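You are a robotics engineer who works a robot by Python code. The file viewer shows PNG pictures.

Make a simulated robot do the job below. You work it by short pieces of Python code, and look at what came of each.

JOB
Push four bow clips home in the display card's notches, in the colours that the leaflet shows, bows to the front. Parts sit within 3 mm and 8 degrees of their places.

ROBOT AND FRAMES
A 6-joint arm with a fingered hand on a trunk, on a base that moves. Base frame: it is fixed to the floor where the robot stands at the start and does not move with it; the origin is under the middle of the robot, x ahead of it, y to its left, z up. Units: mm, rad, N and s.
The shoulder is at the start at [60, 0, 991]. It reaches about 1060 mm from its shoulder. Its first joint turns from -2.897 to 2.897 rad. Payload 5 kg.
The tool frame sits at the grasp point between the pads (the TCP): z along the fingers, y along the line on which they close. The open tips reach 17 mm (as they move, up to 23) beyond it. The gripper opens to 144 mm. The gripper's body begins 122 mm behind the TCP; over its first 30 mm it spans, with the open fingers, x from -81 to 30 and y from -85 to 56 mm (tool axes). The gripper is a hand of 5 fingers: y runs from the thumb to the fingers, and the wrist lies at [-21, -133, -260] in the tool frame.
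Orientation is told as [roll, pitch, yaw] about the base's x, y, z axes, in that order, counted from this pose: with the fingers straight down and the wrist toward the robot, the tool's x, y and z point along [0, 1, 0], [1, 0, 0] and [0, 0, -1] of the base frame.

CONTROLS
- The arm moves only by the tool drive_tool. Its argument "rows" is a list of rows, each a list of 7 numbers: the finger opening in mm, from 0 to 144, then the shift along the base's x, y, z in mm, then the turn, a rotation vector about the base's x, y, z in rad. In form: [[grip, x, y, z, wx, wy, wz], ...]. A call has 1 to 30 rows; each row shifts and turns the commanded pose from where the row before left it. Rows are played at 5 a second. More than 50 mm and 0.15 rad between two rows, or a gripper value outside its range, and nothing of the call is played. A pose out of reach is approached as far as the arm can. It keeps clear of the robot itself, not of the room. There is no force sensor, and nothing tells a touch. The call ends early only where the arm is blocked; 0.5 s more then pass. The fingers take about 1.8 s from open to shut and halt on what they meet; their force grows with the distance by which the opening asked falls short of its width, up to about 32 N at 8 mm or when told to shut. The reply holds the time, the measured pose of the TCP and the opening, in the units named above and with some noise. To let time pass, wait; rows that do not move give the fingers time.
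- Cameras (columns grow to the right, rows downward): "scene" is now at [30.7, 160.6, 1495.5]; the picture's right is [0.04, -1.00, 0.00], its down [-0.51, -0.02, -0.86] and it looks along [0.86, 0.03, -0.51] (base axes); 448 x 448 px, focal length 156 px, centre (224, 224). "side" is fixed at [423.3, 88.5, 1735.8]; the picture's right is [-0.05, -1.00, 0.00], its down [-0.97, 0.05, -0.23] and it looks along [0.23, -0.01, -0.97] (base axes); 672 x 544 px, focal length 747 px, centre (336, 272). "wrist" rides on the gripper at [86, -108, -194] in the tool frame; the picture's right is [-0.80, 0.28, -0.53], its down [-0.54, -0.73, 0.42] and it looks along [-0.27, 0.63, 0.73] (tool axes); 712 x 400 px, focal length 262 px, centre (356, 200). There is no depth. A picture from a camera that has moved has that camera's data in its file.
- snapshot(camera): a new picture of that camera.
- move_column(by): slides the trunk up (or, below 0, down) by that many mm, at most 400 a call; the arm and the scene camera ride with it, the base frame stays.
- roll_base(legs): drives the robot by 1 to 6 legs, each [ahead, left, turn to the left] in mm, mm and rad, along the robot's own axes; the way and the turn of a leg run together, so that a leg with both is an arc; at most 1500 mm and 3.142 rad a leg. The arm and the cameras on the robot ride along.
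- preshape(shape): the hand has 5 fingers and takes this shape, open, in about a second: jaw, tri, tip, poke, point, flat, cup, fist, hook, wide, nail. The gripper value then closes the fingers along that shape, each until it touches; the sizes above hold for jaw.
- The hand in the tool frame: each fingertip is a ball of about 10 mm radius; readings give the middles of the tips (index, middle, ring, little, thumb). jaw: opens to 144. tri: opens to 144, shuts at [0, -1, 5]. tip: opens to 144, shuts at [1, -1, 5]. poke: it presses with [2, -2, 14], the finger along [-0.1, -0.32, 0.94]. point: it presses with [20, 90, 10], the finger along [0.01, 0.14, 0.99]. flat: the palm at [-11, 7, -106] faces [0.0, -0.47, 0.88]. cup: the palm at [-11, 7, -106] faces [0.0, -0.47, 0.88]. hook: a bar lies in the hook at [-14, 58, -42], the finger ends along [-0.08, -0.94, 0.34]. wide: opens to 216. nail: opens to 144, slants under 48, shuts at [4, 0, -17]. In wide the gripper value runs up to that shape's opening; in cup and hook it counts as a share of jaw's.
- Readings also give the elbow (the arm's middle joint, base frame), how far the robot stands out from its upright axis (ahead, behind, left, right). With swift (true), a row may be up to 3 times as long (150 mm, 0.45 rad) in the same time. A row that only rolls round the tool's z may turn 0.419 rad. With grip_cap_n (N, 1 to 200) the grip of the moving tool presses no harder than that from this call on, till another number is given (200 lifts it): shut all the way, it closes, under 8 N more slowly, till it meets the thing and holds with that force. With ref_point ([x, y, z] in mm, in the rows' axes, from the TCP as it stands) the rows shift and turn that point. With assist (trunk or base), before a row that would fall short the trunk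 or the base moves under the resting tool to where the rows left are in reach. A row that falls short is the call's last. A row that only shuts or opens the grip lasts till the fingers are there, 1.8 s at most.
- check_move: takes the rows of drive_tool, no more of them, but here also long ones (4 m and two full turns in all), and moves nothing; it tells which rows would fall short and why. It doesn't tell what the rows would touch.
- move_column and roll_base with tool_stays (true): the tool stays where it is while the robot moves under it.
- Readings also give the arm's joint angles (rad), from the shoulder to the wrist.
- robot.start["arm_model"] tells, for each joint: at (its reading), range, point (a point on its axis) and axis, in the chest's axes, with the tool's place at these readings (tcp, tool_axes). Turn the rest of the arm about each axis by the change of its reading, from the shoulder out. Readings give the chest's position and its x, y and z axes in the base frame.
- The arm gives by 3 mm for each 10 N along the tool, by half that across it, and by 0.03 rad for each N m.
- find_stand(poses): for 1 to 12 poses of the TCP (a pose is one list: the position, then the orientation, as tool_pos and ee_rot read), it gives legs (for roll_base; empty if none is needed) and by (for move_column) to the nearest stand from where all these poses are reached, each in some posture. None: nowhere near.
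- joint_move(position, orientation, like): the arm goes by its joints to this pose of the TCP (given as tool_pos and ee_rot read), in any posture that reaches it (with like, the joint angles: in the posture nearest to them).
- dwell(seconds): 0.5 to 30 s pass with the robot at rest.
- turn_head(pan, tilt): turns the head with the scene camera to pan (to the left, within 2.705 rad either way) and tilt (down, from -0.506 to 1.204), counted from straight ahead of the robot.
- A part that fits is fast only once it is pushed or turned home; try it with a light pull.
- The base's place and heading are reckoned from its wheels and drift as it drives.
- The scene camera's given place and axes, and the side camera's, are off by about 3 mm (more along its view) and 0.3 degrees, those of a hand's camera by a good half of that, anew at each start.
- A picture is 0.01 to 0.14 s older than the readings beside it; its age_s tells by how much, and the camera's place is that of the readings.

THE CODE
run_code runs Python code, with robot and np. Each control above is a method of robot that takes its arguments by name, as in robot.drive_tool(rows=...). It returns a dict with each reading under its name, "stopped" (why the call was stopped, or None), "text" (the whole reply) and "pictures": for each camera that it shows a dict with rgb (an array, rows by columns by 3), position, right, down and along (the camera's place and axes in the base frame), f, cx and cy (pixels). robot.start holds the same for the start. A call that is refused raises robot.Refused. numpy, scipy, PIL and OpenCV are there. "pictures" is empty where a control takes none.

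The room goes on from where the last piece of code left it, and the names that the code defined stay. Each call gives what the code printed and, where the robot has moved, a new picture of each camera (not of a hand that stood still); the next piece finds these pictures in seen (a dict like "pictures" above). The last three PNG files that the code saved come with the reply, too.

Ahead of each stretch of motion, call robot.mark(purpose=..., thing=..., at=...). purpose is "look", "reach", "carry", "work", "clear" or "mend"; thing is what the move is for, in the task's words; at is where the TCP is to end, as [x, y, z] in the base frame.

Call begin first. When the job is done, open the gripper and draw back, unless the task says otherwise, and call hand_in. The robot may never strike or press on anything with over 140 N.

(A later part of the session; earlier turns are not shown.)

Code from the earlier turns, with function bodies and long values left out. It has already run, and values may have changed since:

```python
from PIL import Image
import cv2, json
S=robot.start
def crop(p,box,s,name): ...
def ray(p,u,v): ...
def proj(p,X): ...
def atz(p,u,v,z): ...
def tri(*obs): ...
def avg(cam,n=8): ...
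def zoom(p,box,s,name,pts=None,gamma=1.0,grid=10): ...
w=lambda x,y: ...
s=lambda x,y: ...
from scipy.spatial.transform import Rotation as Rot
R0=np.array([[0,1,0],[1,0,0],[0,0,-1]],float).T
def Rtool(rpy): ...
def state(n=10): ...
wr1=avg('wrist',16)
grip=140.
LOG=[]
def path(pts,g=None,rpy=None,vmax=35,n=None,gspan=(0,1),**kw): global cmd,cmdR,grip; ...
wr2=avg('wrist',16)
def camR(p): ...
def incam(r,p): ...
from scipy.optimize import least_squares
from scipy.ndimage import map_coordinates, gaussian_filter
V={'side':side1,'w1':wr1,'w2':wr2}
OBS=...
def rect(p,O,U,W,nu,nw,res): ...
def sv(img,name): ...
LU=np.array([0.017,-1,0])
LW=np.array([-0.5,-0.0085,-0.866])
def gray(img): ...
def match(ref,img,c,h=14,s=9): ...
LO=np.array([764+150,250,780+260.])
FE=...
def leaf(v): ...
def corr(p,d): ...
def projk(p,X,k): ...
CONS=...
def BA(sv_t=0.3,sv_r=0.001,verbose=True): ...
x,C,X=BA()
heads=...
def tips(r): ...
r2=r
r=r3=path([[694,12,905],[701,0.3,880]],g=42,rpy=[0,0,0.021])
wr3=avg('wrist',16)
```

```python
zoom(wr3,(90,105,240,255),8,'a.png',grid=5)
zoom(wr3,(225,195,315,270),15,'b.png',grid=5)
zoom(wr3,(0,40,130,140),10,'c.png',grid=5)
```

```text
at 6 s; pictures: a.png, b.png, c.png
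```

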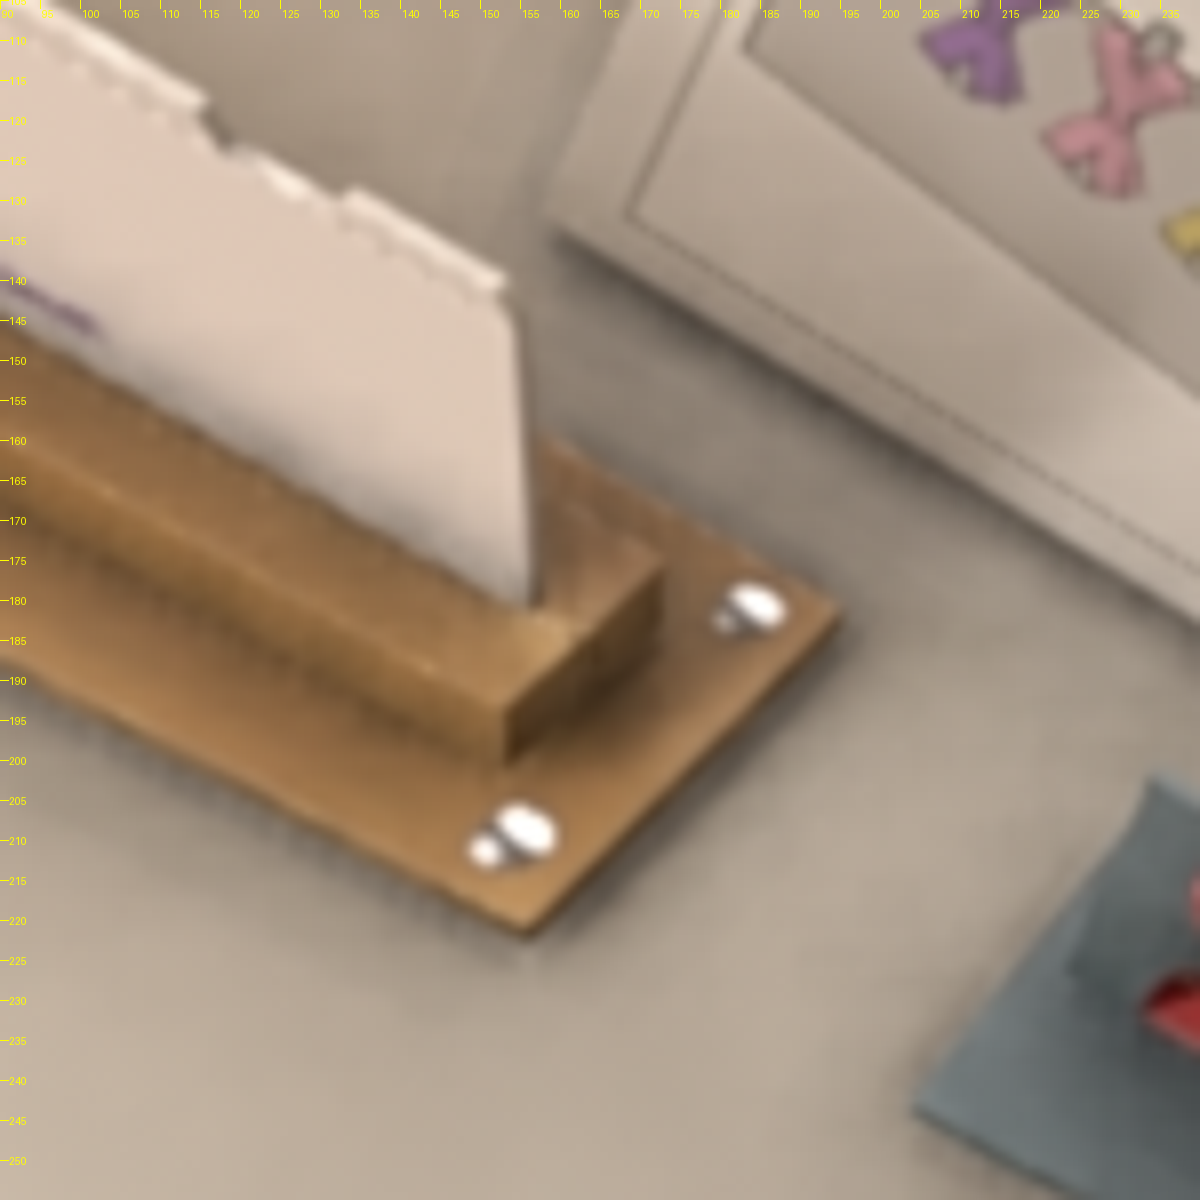

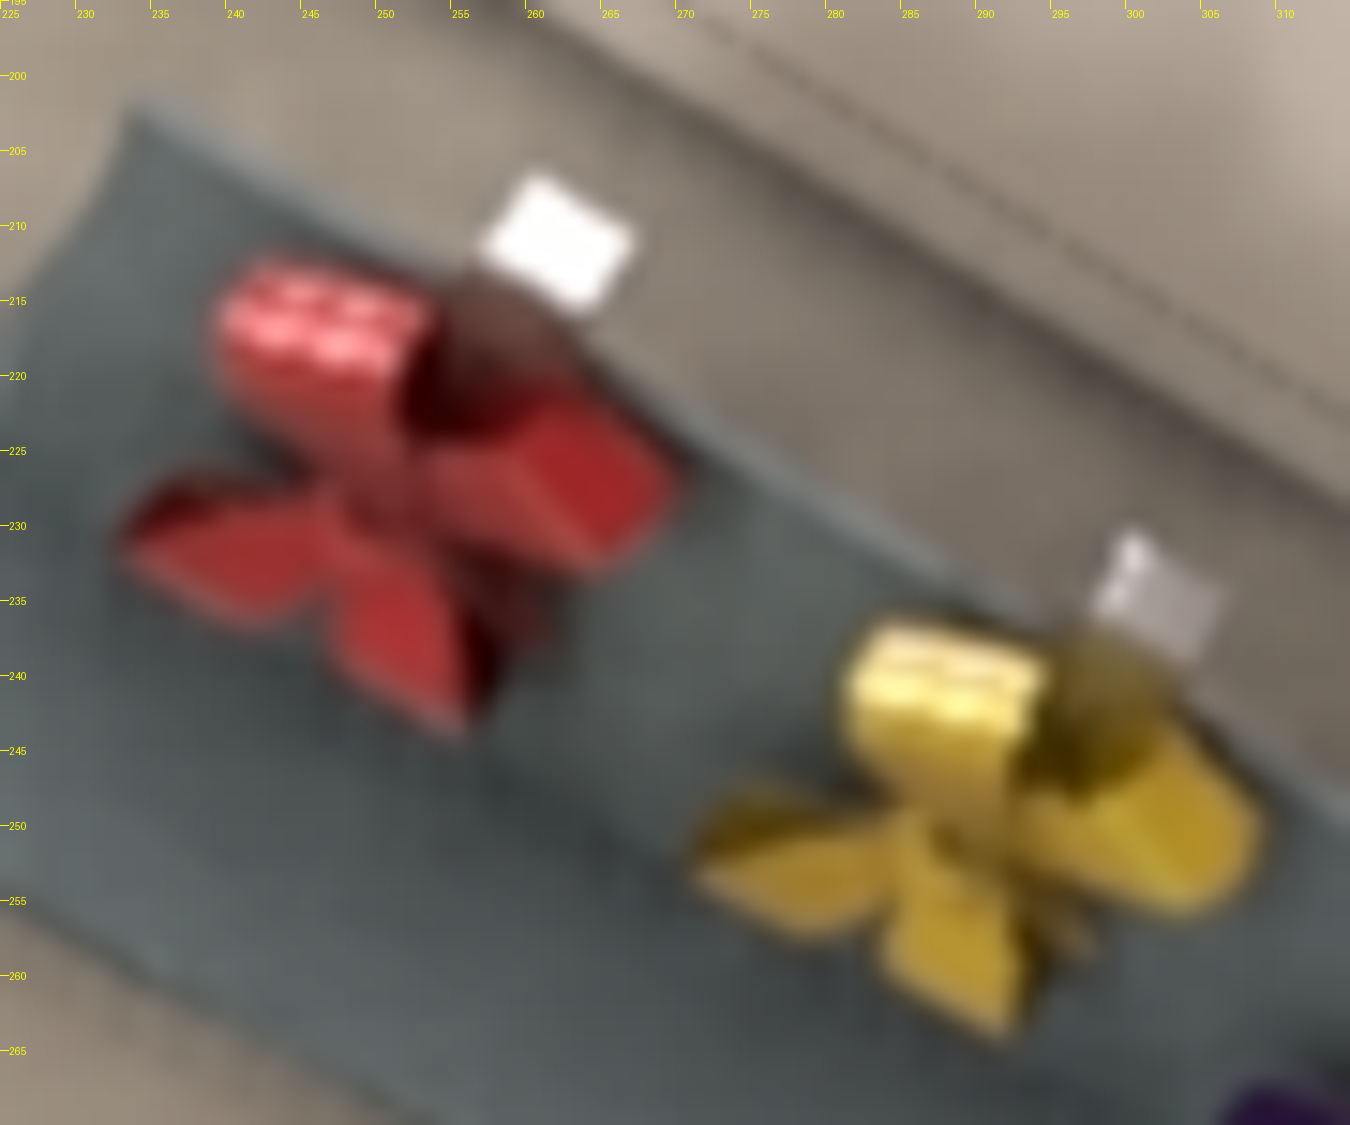

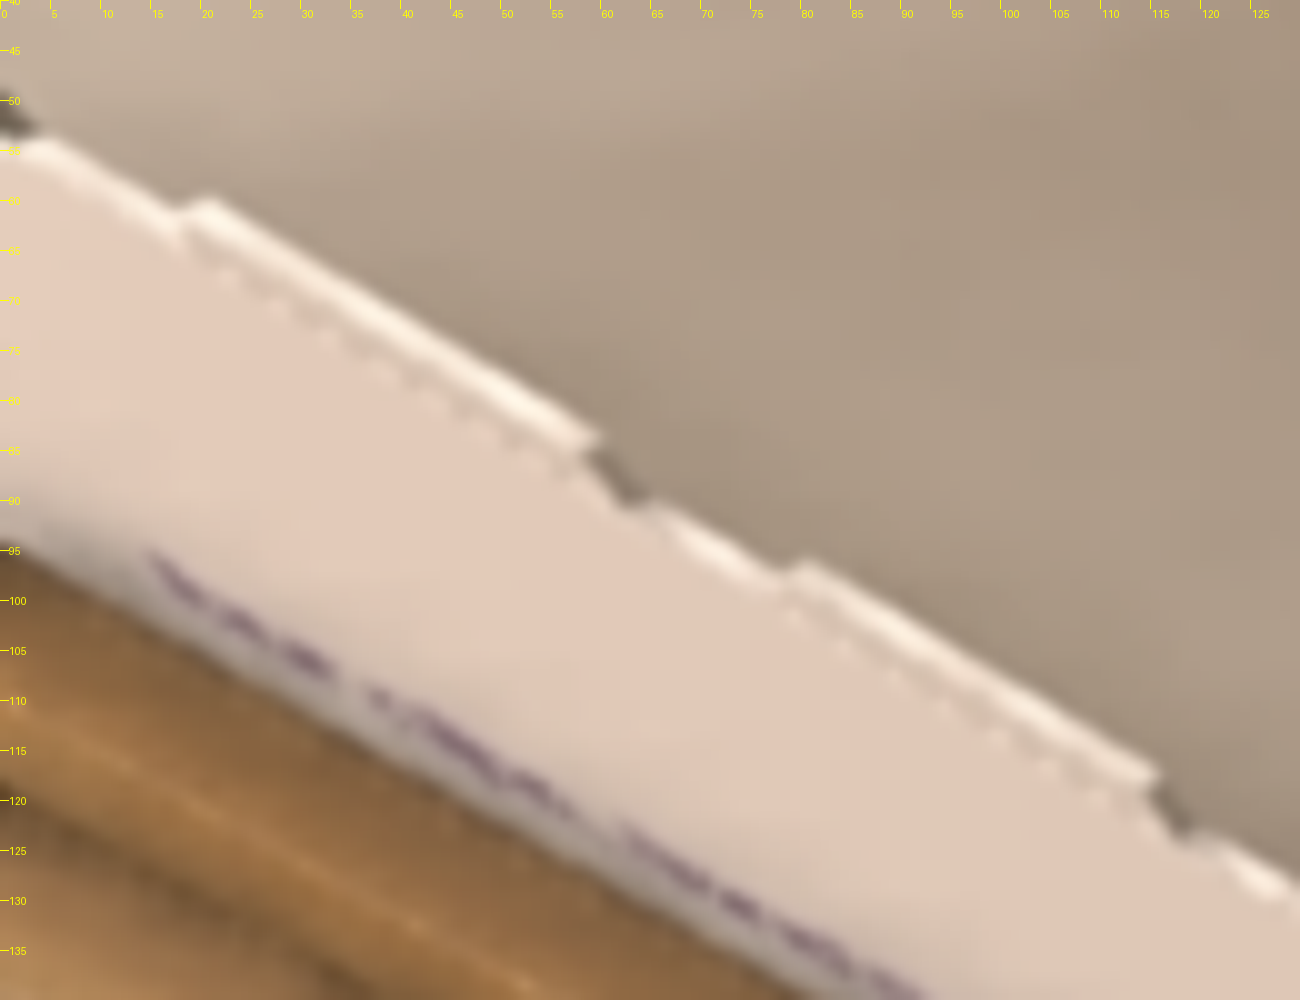

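```python
V['w3']=wr3
for k,uv in {'cTR':(152.7,140.6),'cBR':(156.3,181),'sBR':(183.6,181.2),'sFR':(154,209.6),'bFR':(155.7,221),'rFL':(204,243),'red':(262.2,211.3)}.items(): OBS[k]['w3']=uv
OBS['yellow']={'side':heads['yellow'],'w3':(302.3,235),'w2':(341.3,255.5)}
OBS['railTL']={'w2':(293.5,232.6),'w3':(234,202),'w1':(347.7,232.7)}
OBS.update({'n1L':{'side':(132.7,226.9),'w2':(110,114.3)},'n1R':{'side':(143.1,226.0),'w2':(124,123.3)},
'n2L':{'side':(164,224.9),'w2':(149.7,138.3)},'n2R':{'side':(174,224),'w2':(162.7,146.3),'w3':(20,60.8)},
'n3L':{'side':(195.1,222.7),'w2':(186,159.7),'w3':(59.3,84.3)},'n3R':{'side':(205.4,221.9),'w2':(198.5,167.3),'w3':(80,96.7)},
'n4L':{'side':(226.3,220.7),'w2':(220.8,179.8),'w3':(115.5,118)},'n4R':{'side':(236.9,219.9),'w2':(231.2,186.8),'w3':(133.5,129.2)}})
CONS+=[(f'n{i}{s}','cTR',2,.2) for i in (1,2,3,4) for s in 'LR']+[('red','yellow',2,.3)]
leaf('w3')
x,C,X=BA()
for k,uv in heads.items(): print(k,atz(C['side'],*uv,X['red'][2]))
```

```text
w3 [('Lc3', [-3.2, -2.3], 0.98), ('L2b', [-2.6, -3.7], 0.98), ('L2x', [-1.6, -4.8], 0.97), ('L5', [-5.4, -1.2], 0.97), ('L5x', [-3.5, -1.4], 0.97), ('L5a', [-4.8, 0.4], 0.96), ('L5b', [-3.6, -0.1], 0.96), ('L5c', [-3.3, -0.2], 0.98), ('Lp', [-1.9, -1.2], 0.99), ('Lq', [-2.9, -0.7], 0.99), ('Lr', [-2.9, -0.1], 0.99), ('Lk', [-1.3, -1.0], 0.97), ('Ly', [-0.4, -0.9], 0.97)]
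cost 38.869434552139936 side [-0.53 -0.43  2.43] [-3.75 -0.41 -3.8 ] wrist [ 0.13  0.14 -0.64] [1.28 1.52 2.04]
w1 [ 0.07  0.11 -0.03] [-0.59  0.33 -0.07]
w2 [-0.13 -0.5   0.11] [ 1.21 -0.01  0.97]
w3 [ 0.07  0.31 -0.09] [-0.33 -0.16 -0.61]
cTL [696.79 367.37 865.81] [2.32 1.8  2.45] {'side': [0.3, 0.1], 'w2': [-0.2, -0.3], 'w1': [0.2, -0.2]}
cTR [700.85 181.41 866.05] [2.2  1.72 2.44] {'side': [-0.0, 0.0], 'w2': [0.0, -0.1], 'w1': [-0.4, 0.1], 'w3': [0.3, 0.3]}
cBL [694.88 367.76 805.52] [2.38 1.83 2.58] {'side': [0.3, 0.2], 'w2': [0.2, -0.0], 'w1': [-0.3, -0.2]}
cBR [699.51 180.2  805.28] [2.27 1.76 2.58] {'side': [-0.1, -0.3], 'w2': [0.1, -0.2], 'w1': [0.2, 0.2], 'w3': [-0.6, 0.0]}
pBR [696.03 340.57 805.4 ] [2.37 1.83 2.6 ] {'side': [0.3, -0.3], 'w2': [-0.1, 0.0], 'w1': [-0.5, 0.0]}
sFL [676.78 380.41 789.25] [2.41 1.89 2.6 ] {'side': [-0.1, 0.3], 'w2': [0.3, -0.1], 'w1': [-0.3, 0.1]}
sBR [721.38 168.54 789.15] [2.31 1.79 2.59] {'side': [-0.0, 0.2], 'w2': [-0.0, 0.2], 'w1': [0.1, -0.1], 'w3': [0.1, -0.3]}
sFR [681.47 167.84 789.13] [2.27 1.78 2.6 ] {'side': [0.1, 0.1], 'w2': [-0.2, 0.0], 'w1': [0.1, 0.4], 'w3': [0.1, -0.3]}
bFR [673.11 159.67 787.39] [2.27 1.78 2.66] {'side': [-0.2, 0.2], 'w2': [0.1, -0.2], 'w1': [0.3, -0.7], 'w3': [0.0, 0.4]}
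bFL [668.99 387.76 787.5 ] [2.42 1.92 2.66] {'side': [-0.7, 0.1], 'w2': [0.1, 0.1], 'w1': [0.3, 0.2]}
rFL [677.82 114.14 784.4 ] [2.29 1.8  2.84] {'side': [0.1, 0.2], 'w2': [-0.2, -0.3], 'w1': [0.1, -0.3], 'w3': [0.0, 0.2]}
rBL [726.98 115.31 784.38] [2.39 1.82 2.86] {'side': [-0.1, -0.2], 'w2': [-0.1, 0.2], 'w1': [0.2, 0.2]}
red [703.95  85.22 856.6 ] [2.25 1.75 2.66] {'side': [-0.2, -0.2], 'w2': [-0.4, 0.1], 'w1': [0.3, 0.4], 'w3': [0.1, -0.0]}
yellow [704.67  43.41 856.59] [2.25 1.78 2.67] {'side': [-0.1, -0.1], 'w3': [-0.1, 0.2], 'w2': [0.2, -0.1]}
railTL [702.3  109.86 846.52] [2.31 1.76 2.82] {'w2': [-0.1, -0.0], 'w3': [0.0, 0.0], 'w1': [0.1, 0.0]}
n1L [698.17 322.54 866.08] [2.29 1.78 2.45] {'side': [-0.2, -0.3], 'w2': [-0.1, 0.4]}
n1R [698.29 309.45 866.03] [2.28 1.77 2.45] {'side': [0.2, 0.0], 'w2': [-0.1, -0.1]}
n2L [698.72 284.54 866.06] [2.26 1.75 2.45] {'side': [-0.1, -0.2], 'w2': [-0.0, 0.1]}
n2R [699.19 271.66 866.  ] [2.24 1.76 2.45] {'side': [0.6, -0.1], 'w2': [-0.1, -0.3], 'w3': [-0.1, 0.0]}
n3L [699.7  247.23 866.08] [2.23 1.74 2.45] {'side': [-0.3, -0.1], 'w2': [0.1, 0.1], 'w3': [0.0, 0.1]}
n3R [700.06 233.87 866.01] [2.22 1.73 2.45] {'side': [0.4, -0.0], 'w2': [-0.0, -0.2], 'w3': [-0.1, -0.0]}
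n4L [700.61 209.22 866.1 ] [2.21 1.72 2.45] {'side': [-0.2, -0.2], 'w2': [-0.3, 0.2], 'w3': [0.2, 0.1]}
n4R [700.65 196.19 866.01] [2.2  1.72 2.45] {'side': [-0.0, 0.1], 'w2': [0.3, 0.0], 'w3': [-0.1, -0.1]}
red [703.65  85.02 856.6 ]
yellow [704.57  43.28 856.6 ]
purple [705.49   1.6  856.6 ]
green [706.41 -40.27 856.6 ]
blue [707.2  -82.31 856.6 ]
pink [ 707.85 -124.4   856.6 ]
at 6 s; pictures: none, as the robot has not moved
```

```python
def T(**o): 
    X_,e=tri(*[(C[v],*uv) for v,uv in o.items()]); return X_-X['red'],np.abs(e).max()
print('LR',T(w3=(255.7,244.2),w2=(305.5,261.3),side=(338.3,234.8)))
print('LL',T(w3=(232.7,231.3),w2=(289,252),side=(319.5,235.5)))
print('knot',T(w3=(250,229),w2=(303,251),side=(328.8,228.5)))
print('UR',T(w3=(270.5,227),w2=(319,250.5),side=(340.3,223)))
print('UL',T(w3=(239.3,216.5),w2=(298.3,244.5),side=(317.7,225)))
print('URf',T(w3=(264.5,233.3),w2=(315,254.8),side=(337.5,227)))
# front view rectified on the rail's plane
yaw=0.0207; EX=np.array([np.cos(yaw),np.sin(yaw),0]); EY=np.array([-np.sin(yaw),np.cos(yaw),0]); EZ=np.array([0,0,1.])
ims=[]
for off in (-2,-9):
    ims.append(np.hstack([rect(C[v],X['red']+off*EX+25*EY+10*EZ,-EY,-EZ,360,280,0.25)[0] for v in ('side','w2','w3')]))
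sv(np.vstack(ims),'a.png')
# leaflet drawing, enlarged
img,_=rect(C['w3'],LO+150*LU+190*LW,LU,LW,800,480,0.125); sv(img,'b.png')
zoom(wr3,(355,20,400,70),16,'c.png')
```

```text
LR (array([-13.65, -12.15, -38.46]), np.float64(0.3))
LL (array([-12.11,  12.25, -43.07]), np.float64(0.2))
knot (array([ -8.66,  -0.03, -25.95]), np.float64(0.2))
UR (array([ -7.74, -13.75,  -4.01]), np.float64(0.78))
UL (array([ -9.31,  12.99, -12.38]), np.float64(1.49))
URf (array([-12.82, -11.77,  -8.36]), np.float64(0.77))
at 6 s; pictures: a.png, b.png, c.png
```

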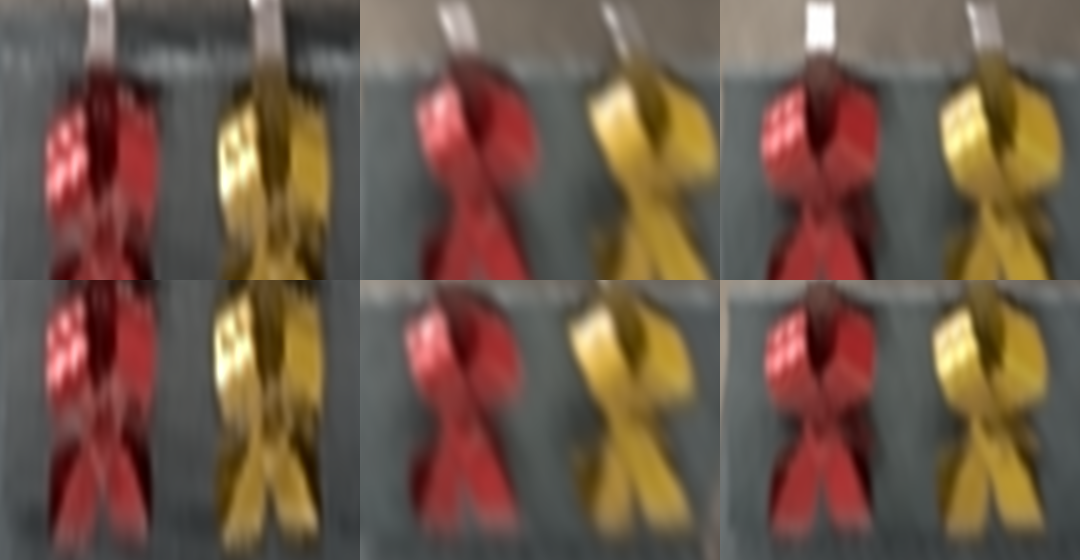

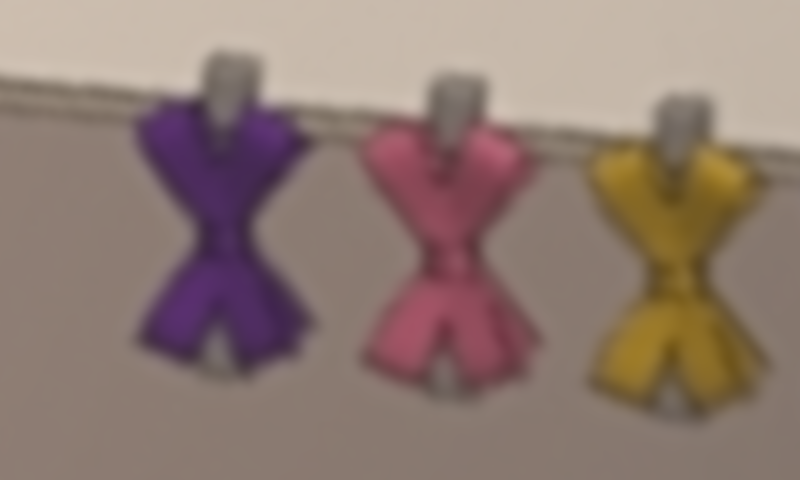

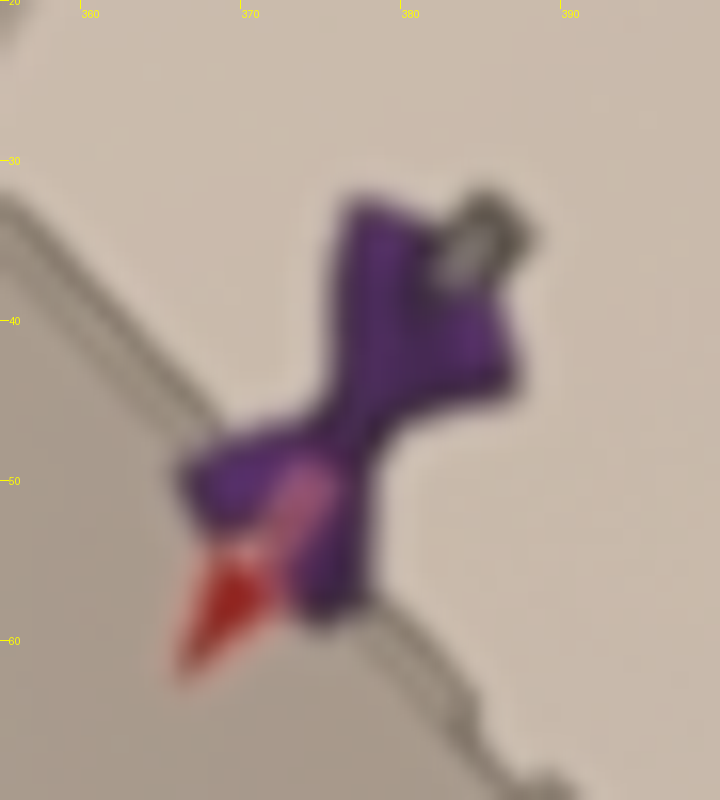

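```python
RD=[(S,S['pictures']['wrist']),(r2,wr2),(r3,wr3)]
def mount():
    ts=[incam(a,b) for a,b in RD]
    return np.mean([t[0] for t in ts],0),Rot.from_matrix([t[1] for t in ts]).mean().as_matrix()
Mt,MR=mount()
def toolpose(p):
    R=Rot.from_matrix(camR(p)@MR.T).as_matrix(); return p['position']-R@Mt,R
def show(p):
    t,R=toolpose(p); print('tool from cam',t,Rot.from_matrix(R@R0.T).as_euler('xyz')*1000)
for p in (wr1,wr2,wr3): show(p)
show(corr(wr3,x[24:30]))
robot.mark(purpose='reach',thing='purple bow clip',at=[702,1.5,837])
r=r4=path([[702,1.5,837]],g=32,rpy=[0,-0.055,0.021],vmax=14)
wr4=avg('wrist',16);show(wr4);RD.append((r4,wr4))
c4=corr(wr4,x[6:12])
Hp=atz(C['side'],*heads['purple'],X['red'][2])
zoom(wr4,(250,180,390,320),8,'a.png',pts=[proj(wr4,t) for t in tips(r)]+[proj(c4,Hp),proj(c4,X['yellow']),proj(c4,Hp+[-8.7,0,-26])])
```

```text
tool from cam [ 521.38  196.06 1093.28] [-2.12  0.1   0.17]
tool from cam [660.52  68.94 945.6 ] [ 1.25  0.05 15.82]
tool from cam [701.15   0.42 879.96] [ 5.4   0.79 25.4 ]
tool from cam [700.82   0.18 879.91] [ 5.04  1.3  25.74]
cmd [702.    1.5 837. ] meas [702.8, 0.2, 836.5] [0.003, -0.052, 0.02] gap 27.5 stopped None t 7.1
  tips [-0.3, 21.3, 5.0] [0.1, -22.0, 2.3]
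tool from cam [702.99   1.4  836.23] [  3.02 -52.9   20.29]
at 7 s; pictures: scene, wrist, side, a.png
```

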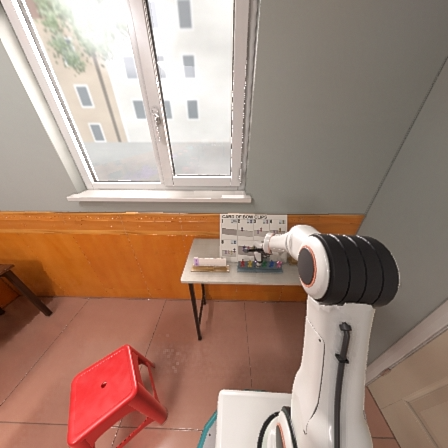

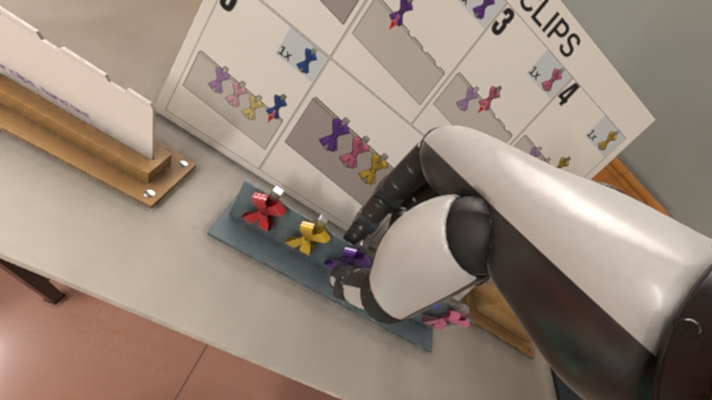

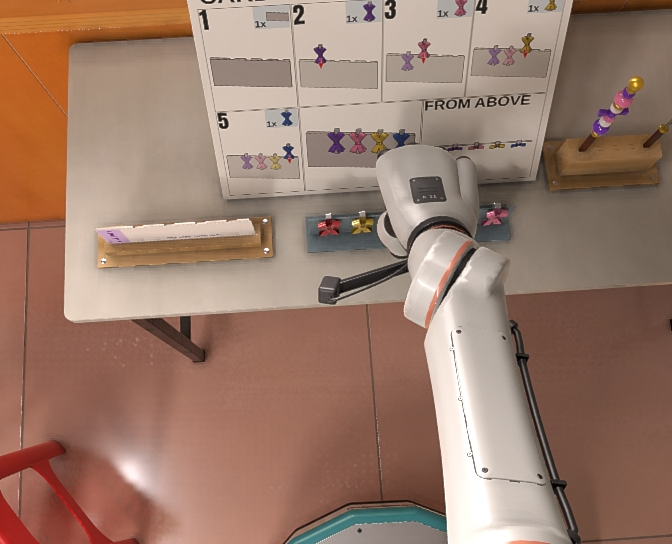

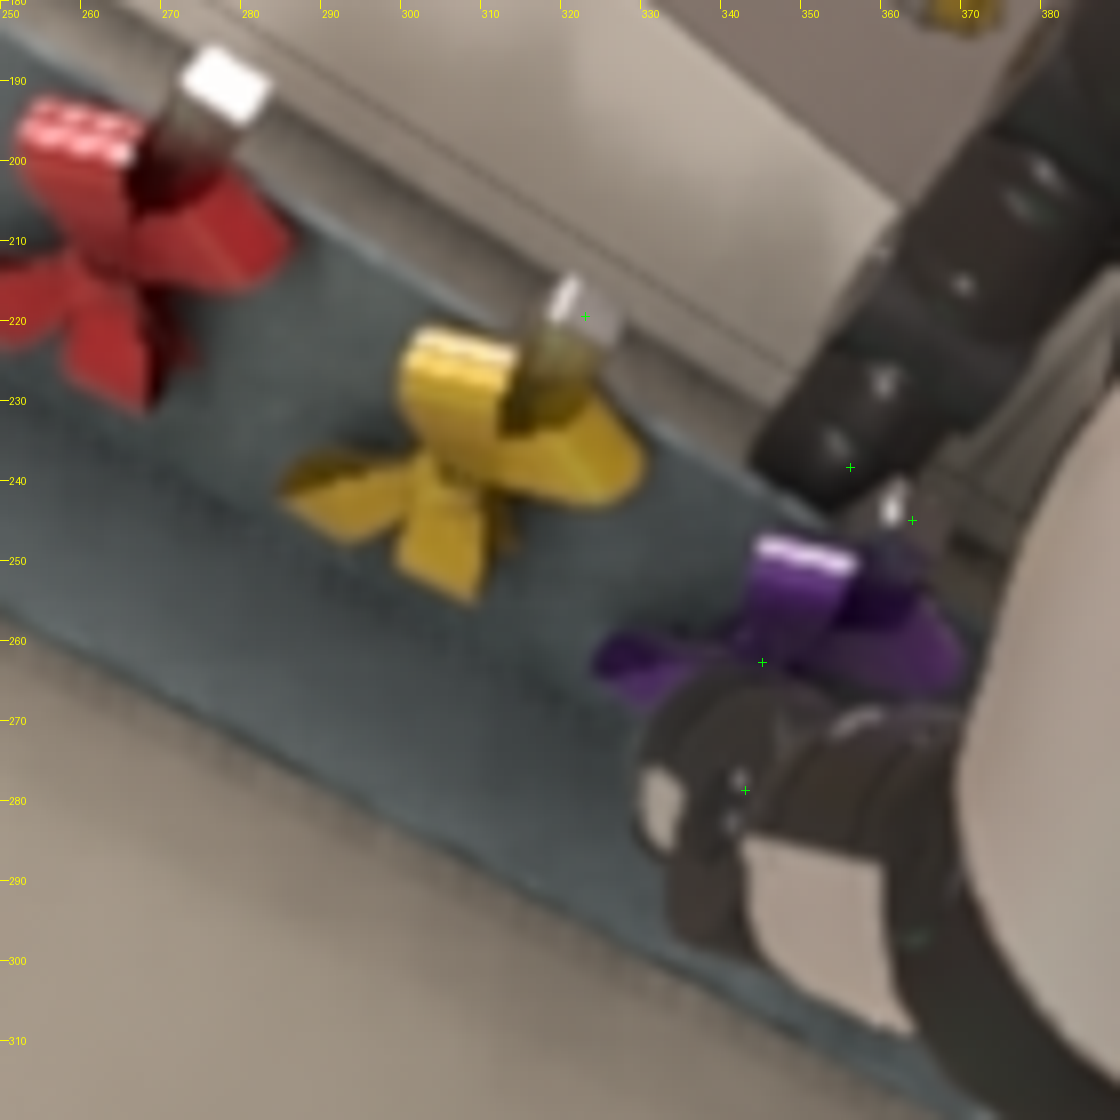

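```python
Mt,MR=mount();print(Mt)
def camtool():
    p=dict(wr4);p['position']=Mt.copy();p['right'],p['down'],p['along']=MR.T
    return corr(p,x[6:12])
ct=camtool()
def circ(p,c,r,a0,a1,sign=1):
    g=p['rgb'].mean(-1);pts=[]
    for a in np.radians(np.linspace(a0,a1,25)):
        rr=np.arange(r-3.5,r+3.5,0.1);d=np.array([np.cos(a),np.sin(a)])
        q=c+rr[:,None]*d-0.5;v=map_coordinates(g,[q[:,1],q[:,0]],order=3)
        pts.append(c+rr[np.argmax(sign*np.gradient(v))]*d)
    pts=np.array(pts);s=least_squares(lambda z:np.linalg.norm(pts-z[:2],axis=1)-z[2],[*c,r],loss='soft_l1',f_scale=.3)
    return s.x
for p in (wr2,wr3):
    c=circ(p,np.array([356,230.]),8.5,40,210);print(c,atz(ct,c[0],c[1],5.6))
c=circ(wr3,np.array([335.5,290.]),12.5,130,200);print(c,atz(ct,c[0],c[1],3.5))
c=circ(wr2,np.array([335.5,290.]),12.5,170,290);print(c,atz(ct,c[0],c[1],3.5))
t,R=toolpose(wr4);print('head in tool',R.T@(Hp-t),'knot',R.T@(Hp+[-8.7,0,-26]-t))
```

```text
[  86.33 -109.78 -195.39]
[357.04 229.28   9.33] [ 0.52 31.6   5.6 ]
[356.56 229.73   9.26] [ 0.84 30.83  5.6 ]
[326.18 293.6    5.57] [  8.28 -39.42   3.5 ]
[336.93 291.56  13.05] [ -0.05 -33.74   3.5 ]
head in tool [  0.51   3.62 -20.14] knot [ 0.61 -6.43  5.37]
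at 7 s; pictures: none, as the robot has not moved
```

```python
def setgrip(g,**kw):
    global grip
    r=robot.drive_tool(rows=[[g,0,0,0,0,0,0]],**kw);grip=g;LOG.append(r)
    print('meas',r['tool_pos'],r['ee_rot'],'gap',r['finger_gap'],'stopped',r['stopped'],'t',r['t'],'tips',r['fingertips'][0],r['fingertips'][4]);return r
r=r5=setgrip(0,grip_cap_n=18)
wr5=avg('wrist',16);show(wr5);RD.append((r5,wr5));print(incam(r5,wr5)[0])
a=zoom(wr4,(300,205,390,305),8,None);b=zoom(wr5,(300,205,390,305),8,None)
Image.fromarray(np.hstack([a,b])).save('a.png')
```

```text
meas [702.5, 0.2, 836.4] [0.006, -0.051, 0.021] gap 11.5 stopped None t 8.6 tips [2.4, 14.4, 5.8] [-0.3, -16.0, 4.3]
tool from cam [702.68   1.11 836.25] [  3.04 -52.32  20.27]
[  87.9  -109.79 -194.83]
at 9 s; pictures: scene, wrist, side, a.png
```

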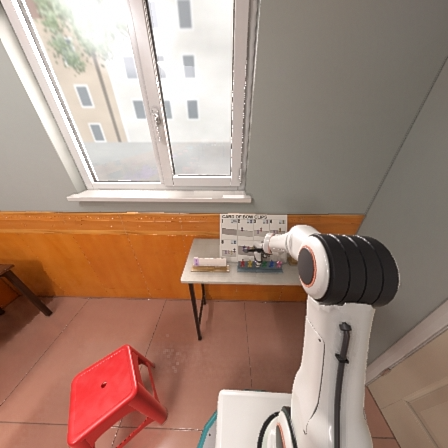

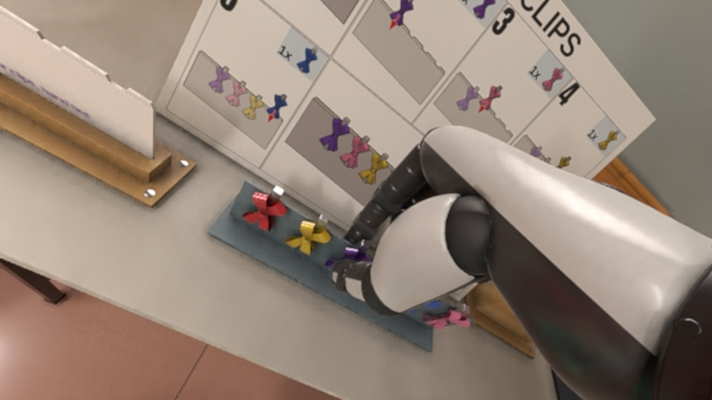

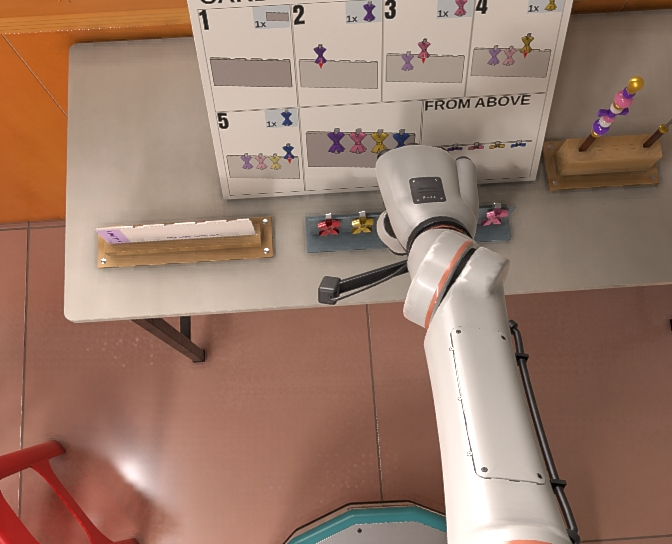

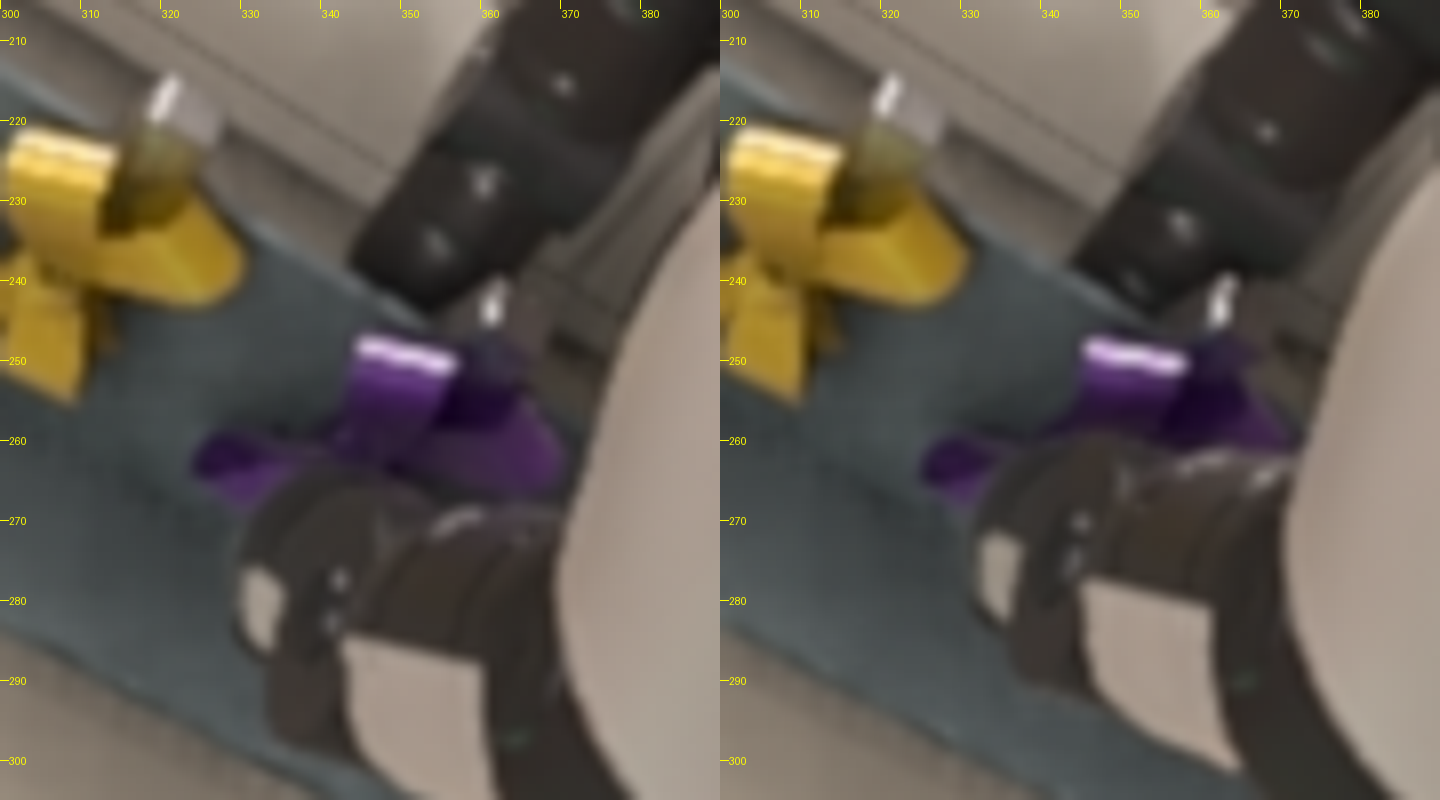

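```python
def cardx(y): return 701.2+0.0207*(168-y)
NY=[316.0,278.1,240.5,202.7]
robot.mark(purpose='carry',thing='purple bow clip',at=[696,316.7,903])
r=r6=path([[702,1.5,865],[702,1.5,892],[701.4,30,912],[697,260,912],[695.7,316.7,903]],vmax=30)
wr6=avg('wrist',16);show(wr6);RD.append((r6,wr6));print(incam(r6,wr6)[0])
a=zoom(wr5,(300,205,390,305),8,None);b=zoom(wr6,(300,205,390,305),8,None)
Image.fromarray(np.hstack([a,b])).save('a.png')
```

```text
cmd [695.7 316.7 903. ] meas [695.8, 315.8, 902.9] [0.004, -0.052, 0.021] gap 10.8 stopped None t 13.1
  tips [2.4, 14.4, 5.8] [1.0, -15.8, 4.3]
tool from cam [696.53 314.98 902.54] [  1.85 -52.21  21.11]
[  85.9  -109.14 -194.79]
at 13 s; pictures: scene, wrist, side, a.png
```

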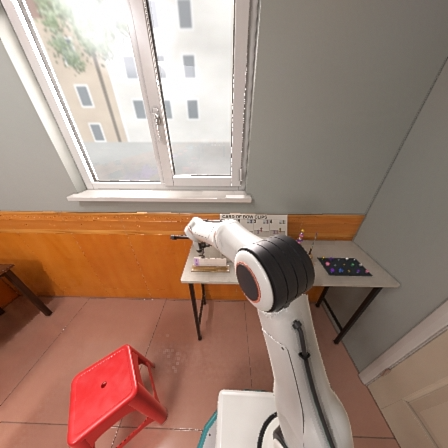

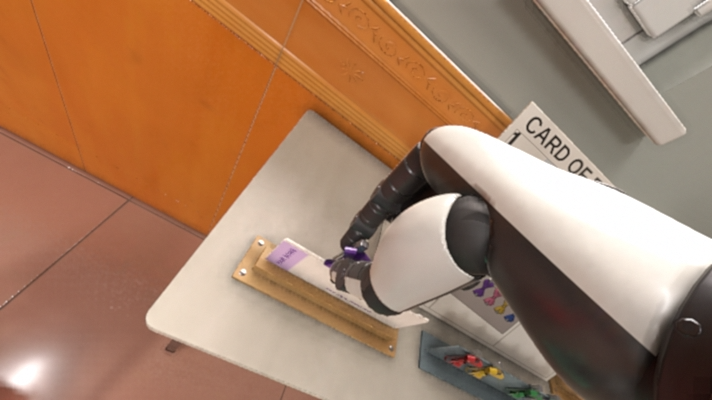

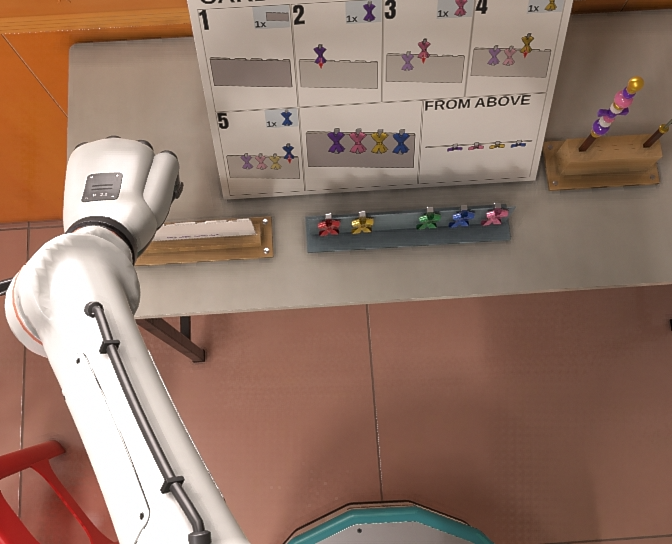

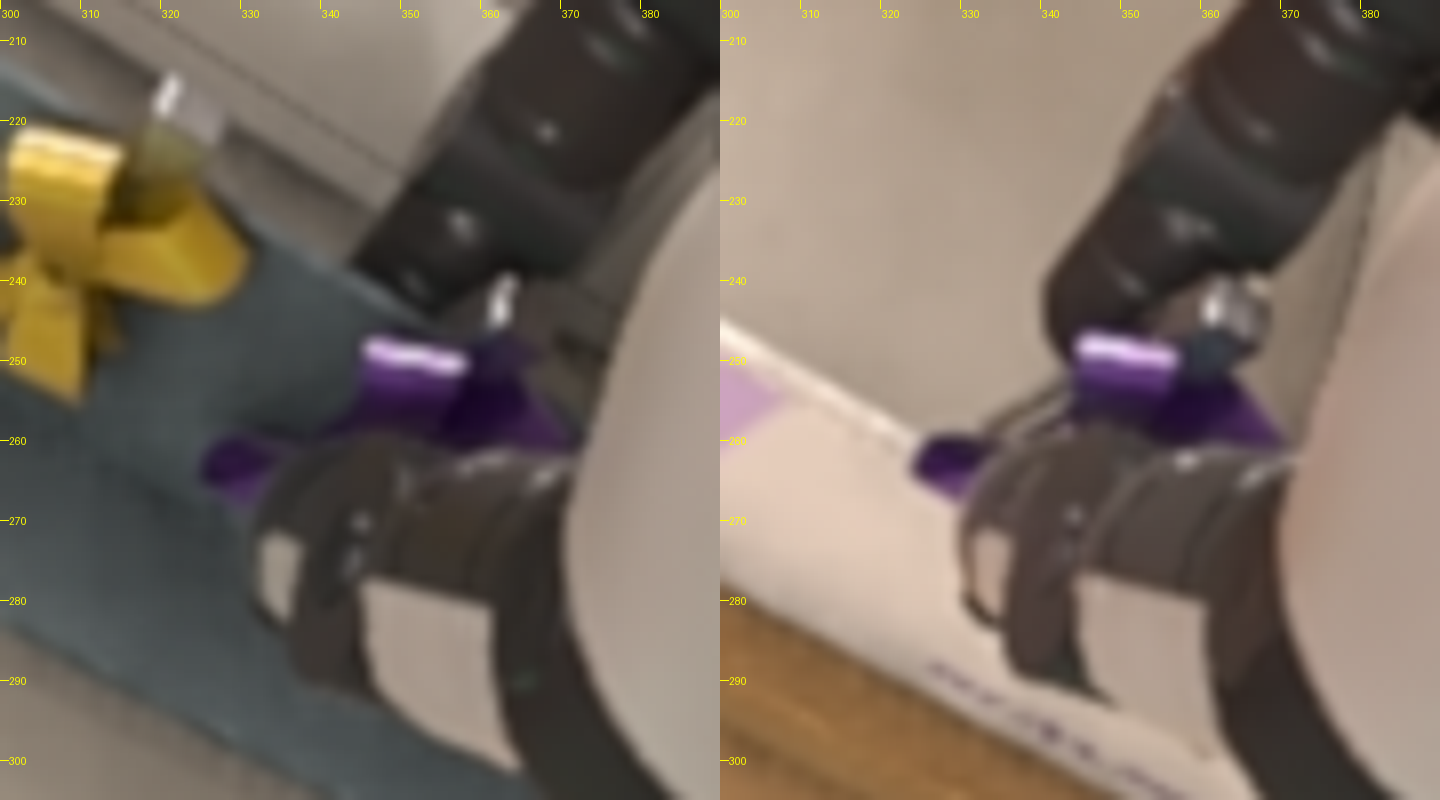

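```python
c6=corr(wr6,x[6:12])
ks=['cTL','cBL','pBR','sFL','sFR','bFL','bFR','cTR','cBR','n1L','n1R','n4L','n4R','rFL','rBL','railTL']
zoom(wr6,(225,225,345,305),11,'a.png',pts=[proj(c6,X[k]) for k in ks],grid=5)
zoom(wr6,(340,285,470,385),10,'b.png',pts=[proj(c6,X[k]) for k in ks],grid=5)
zoom(wr4,(70,55,260,245),7,'c.png',pts=[proj(c4,X[k]) for k in X],grid=10)
print({k:proj(c6,X[k]).round(1).tolist() for k in ks})
```

```text
{'cTL': [286.4, 239.7], 'cBL': [265.6, 260.4], 'pBR': [287.2, 271.5], 'sFL': [242.5, 273.3], 'sFR': [391.5, 348.9], 'bFL': [231.8, 276.8], 'bFR': [394.3, 358.5], 'cTR': [428.8, 321.2], 'cBR': [394.7, 329.3], 'n1L': [325.9, 261.8], 'n1R': [336.6, 268.2], 'n4L': [410.7, 310.5], 'n4R': [419.2, 315.7], 'rFL': [418.8, 368.3], 'rBL': [421.8, 330.8], 'railTL': [458.5, 347.1]}
at 13 s; pictures: a.png, b.png, c.png
```

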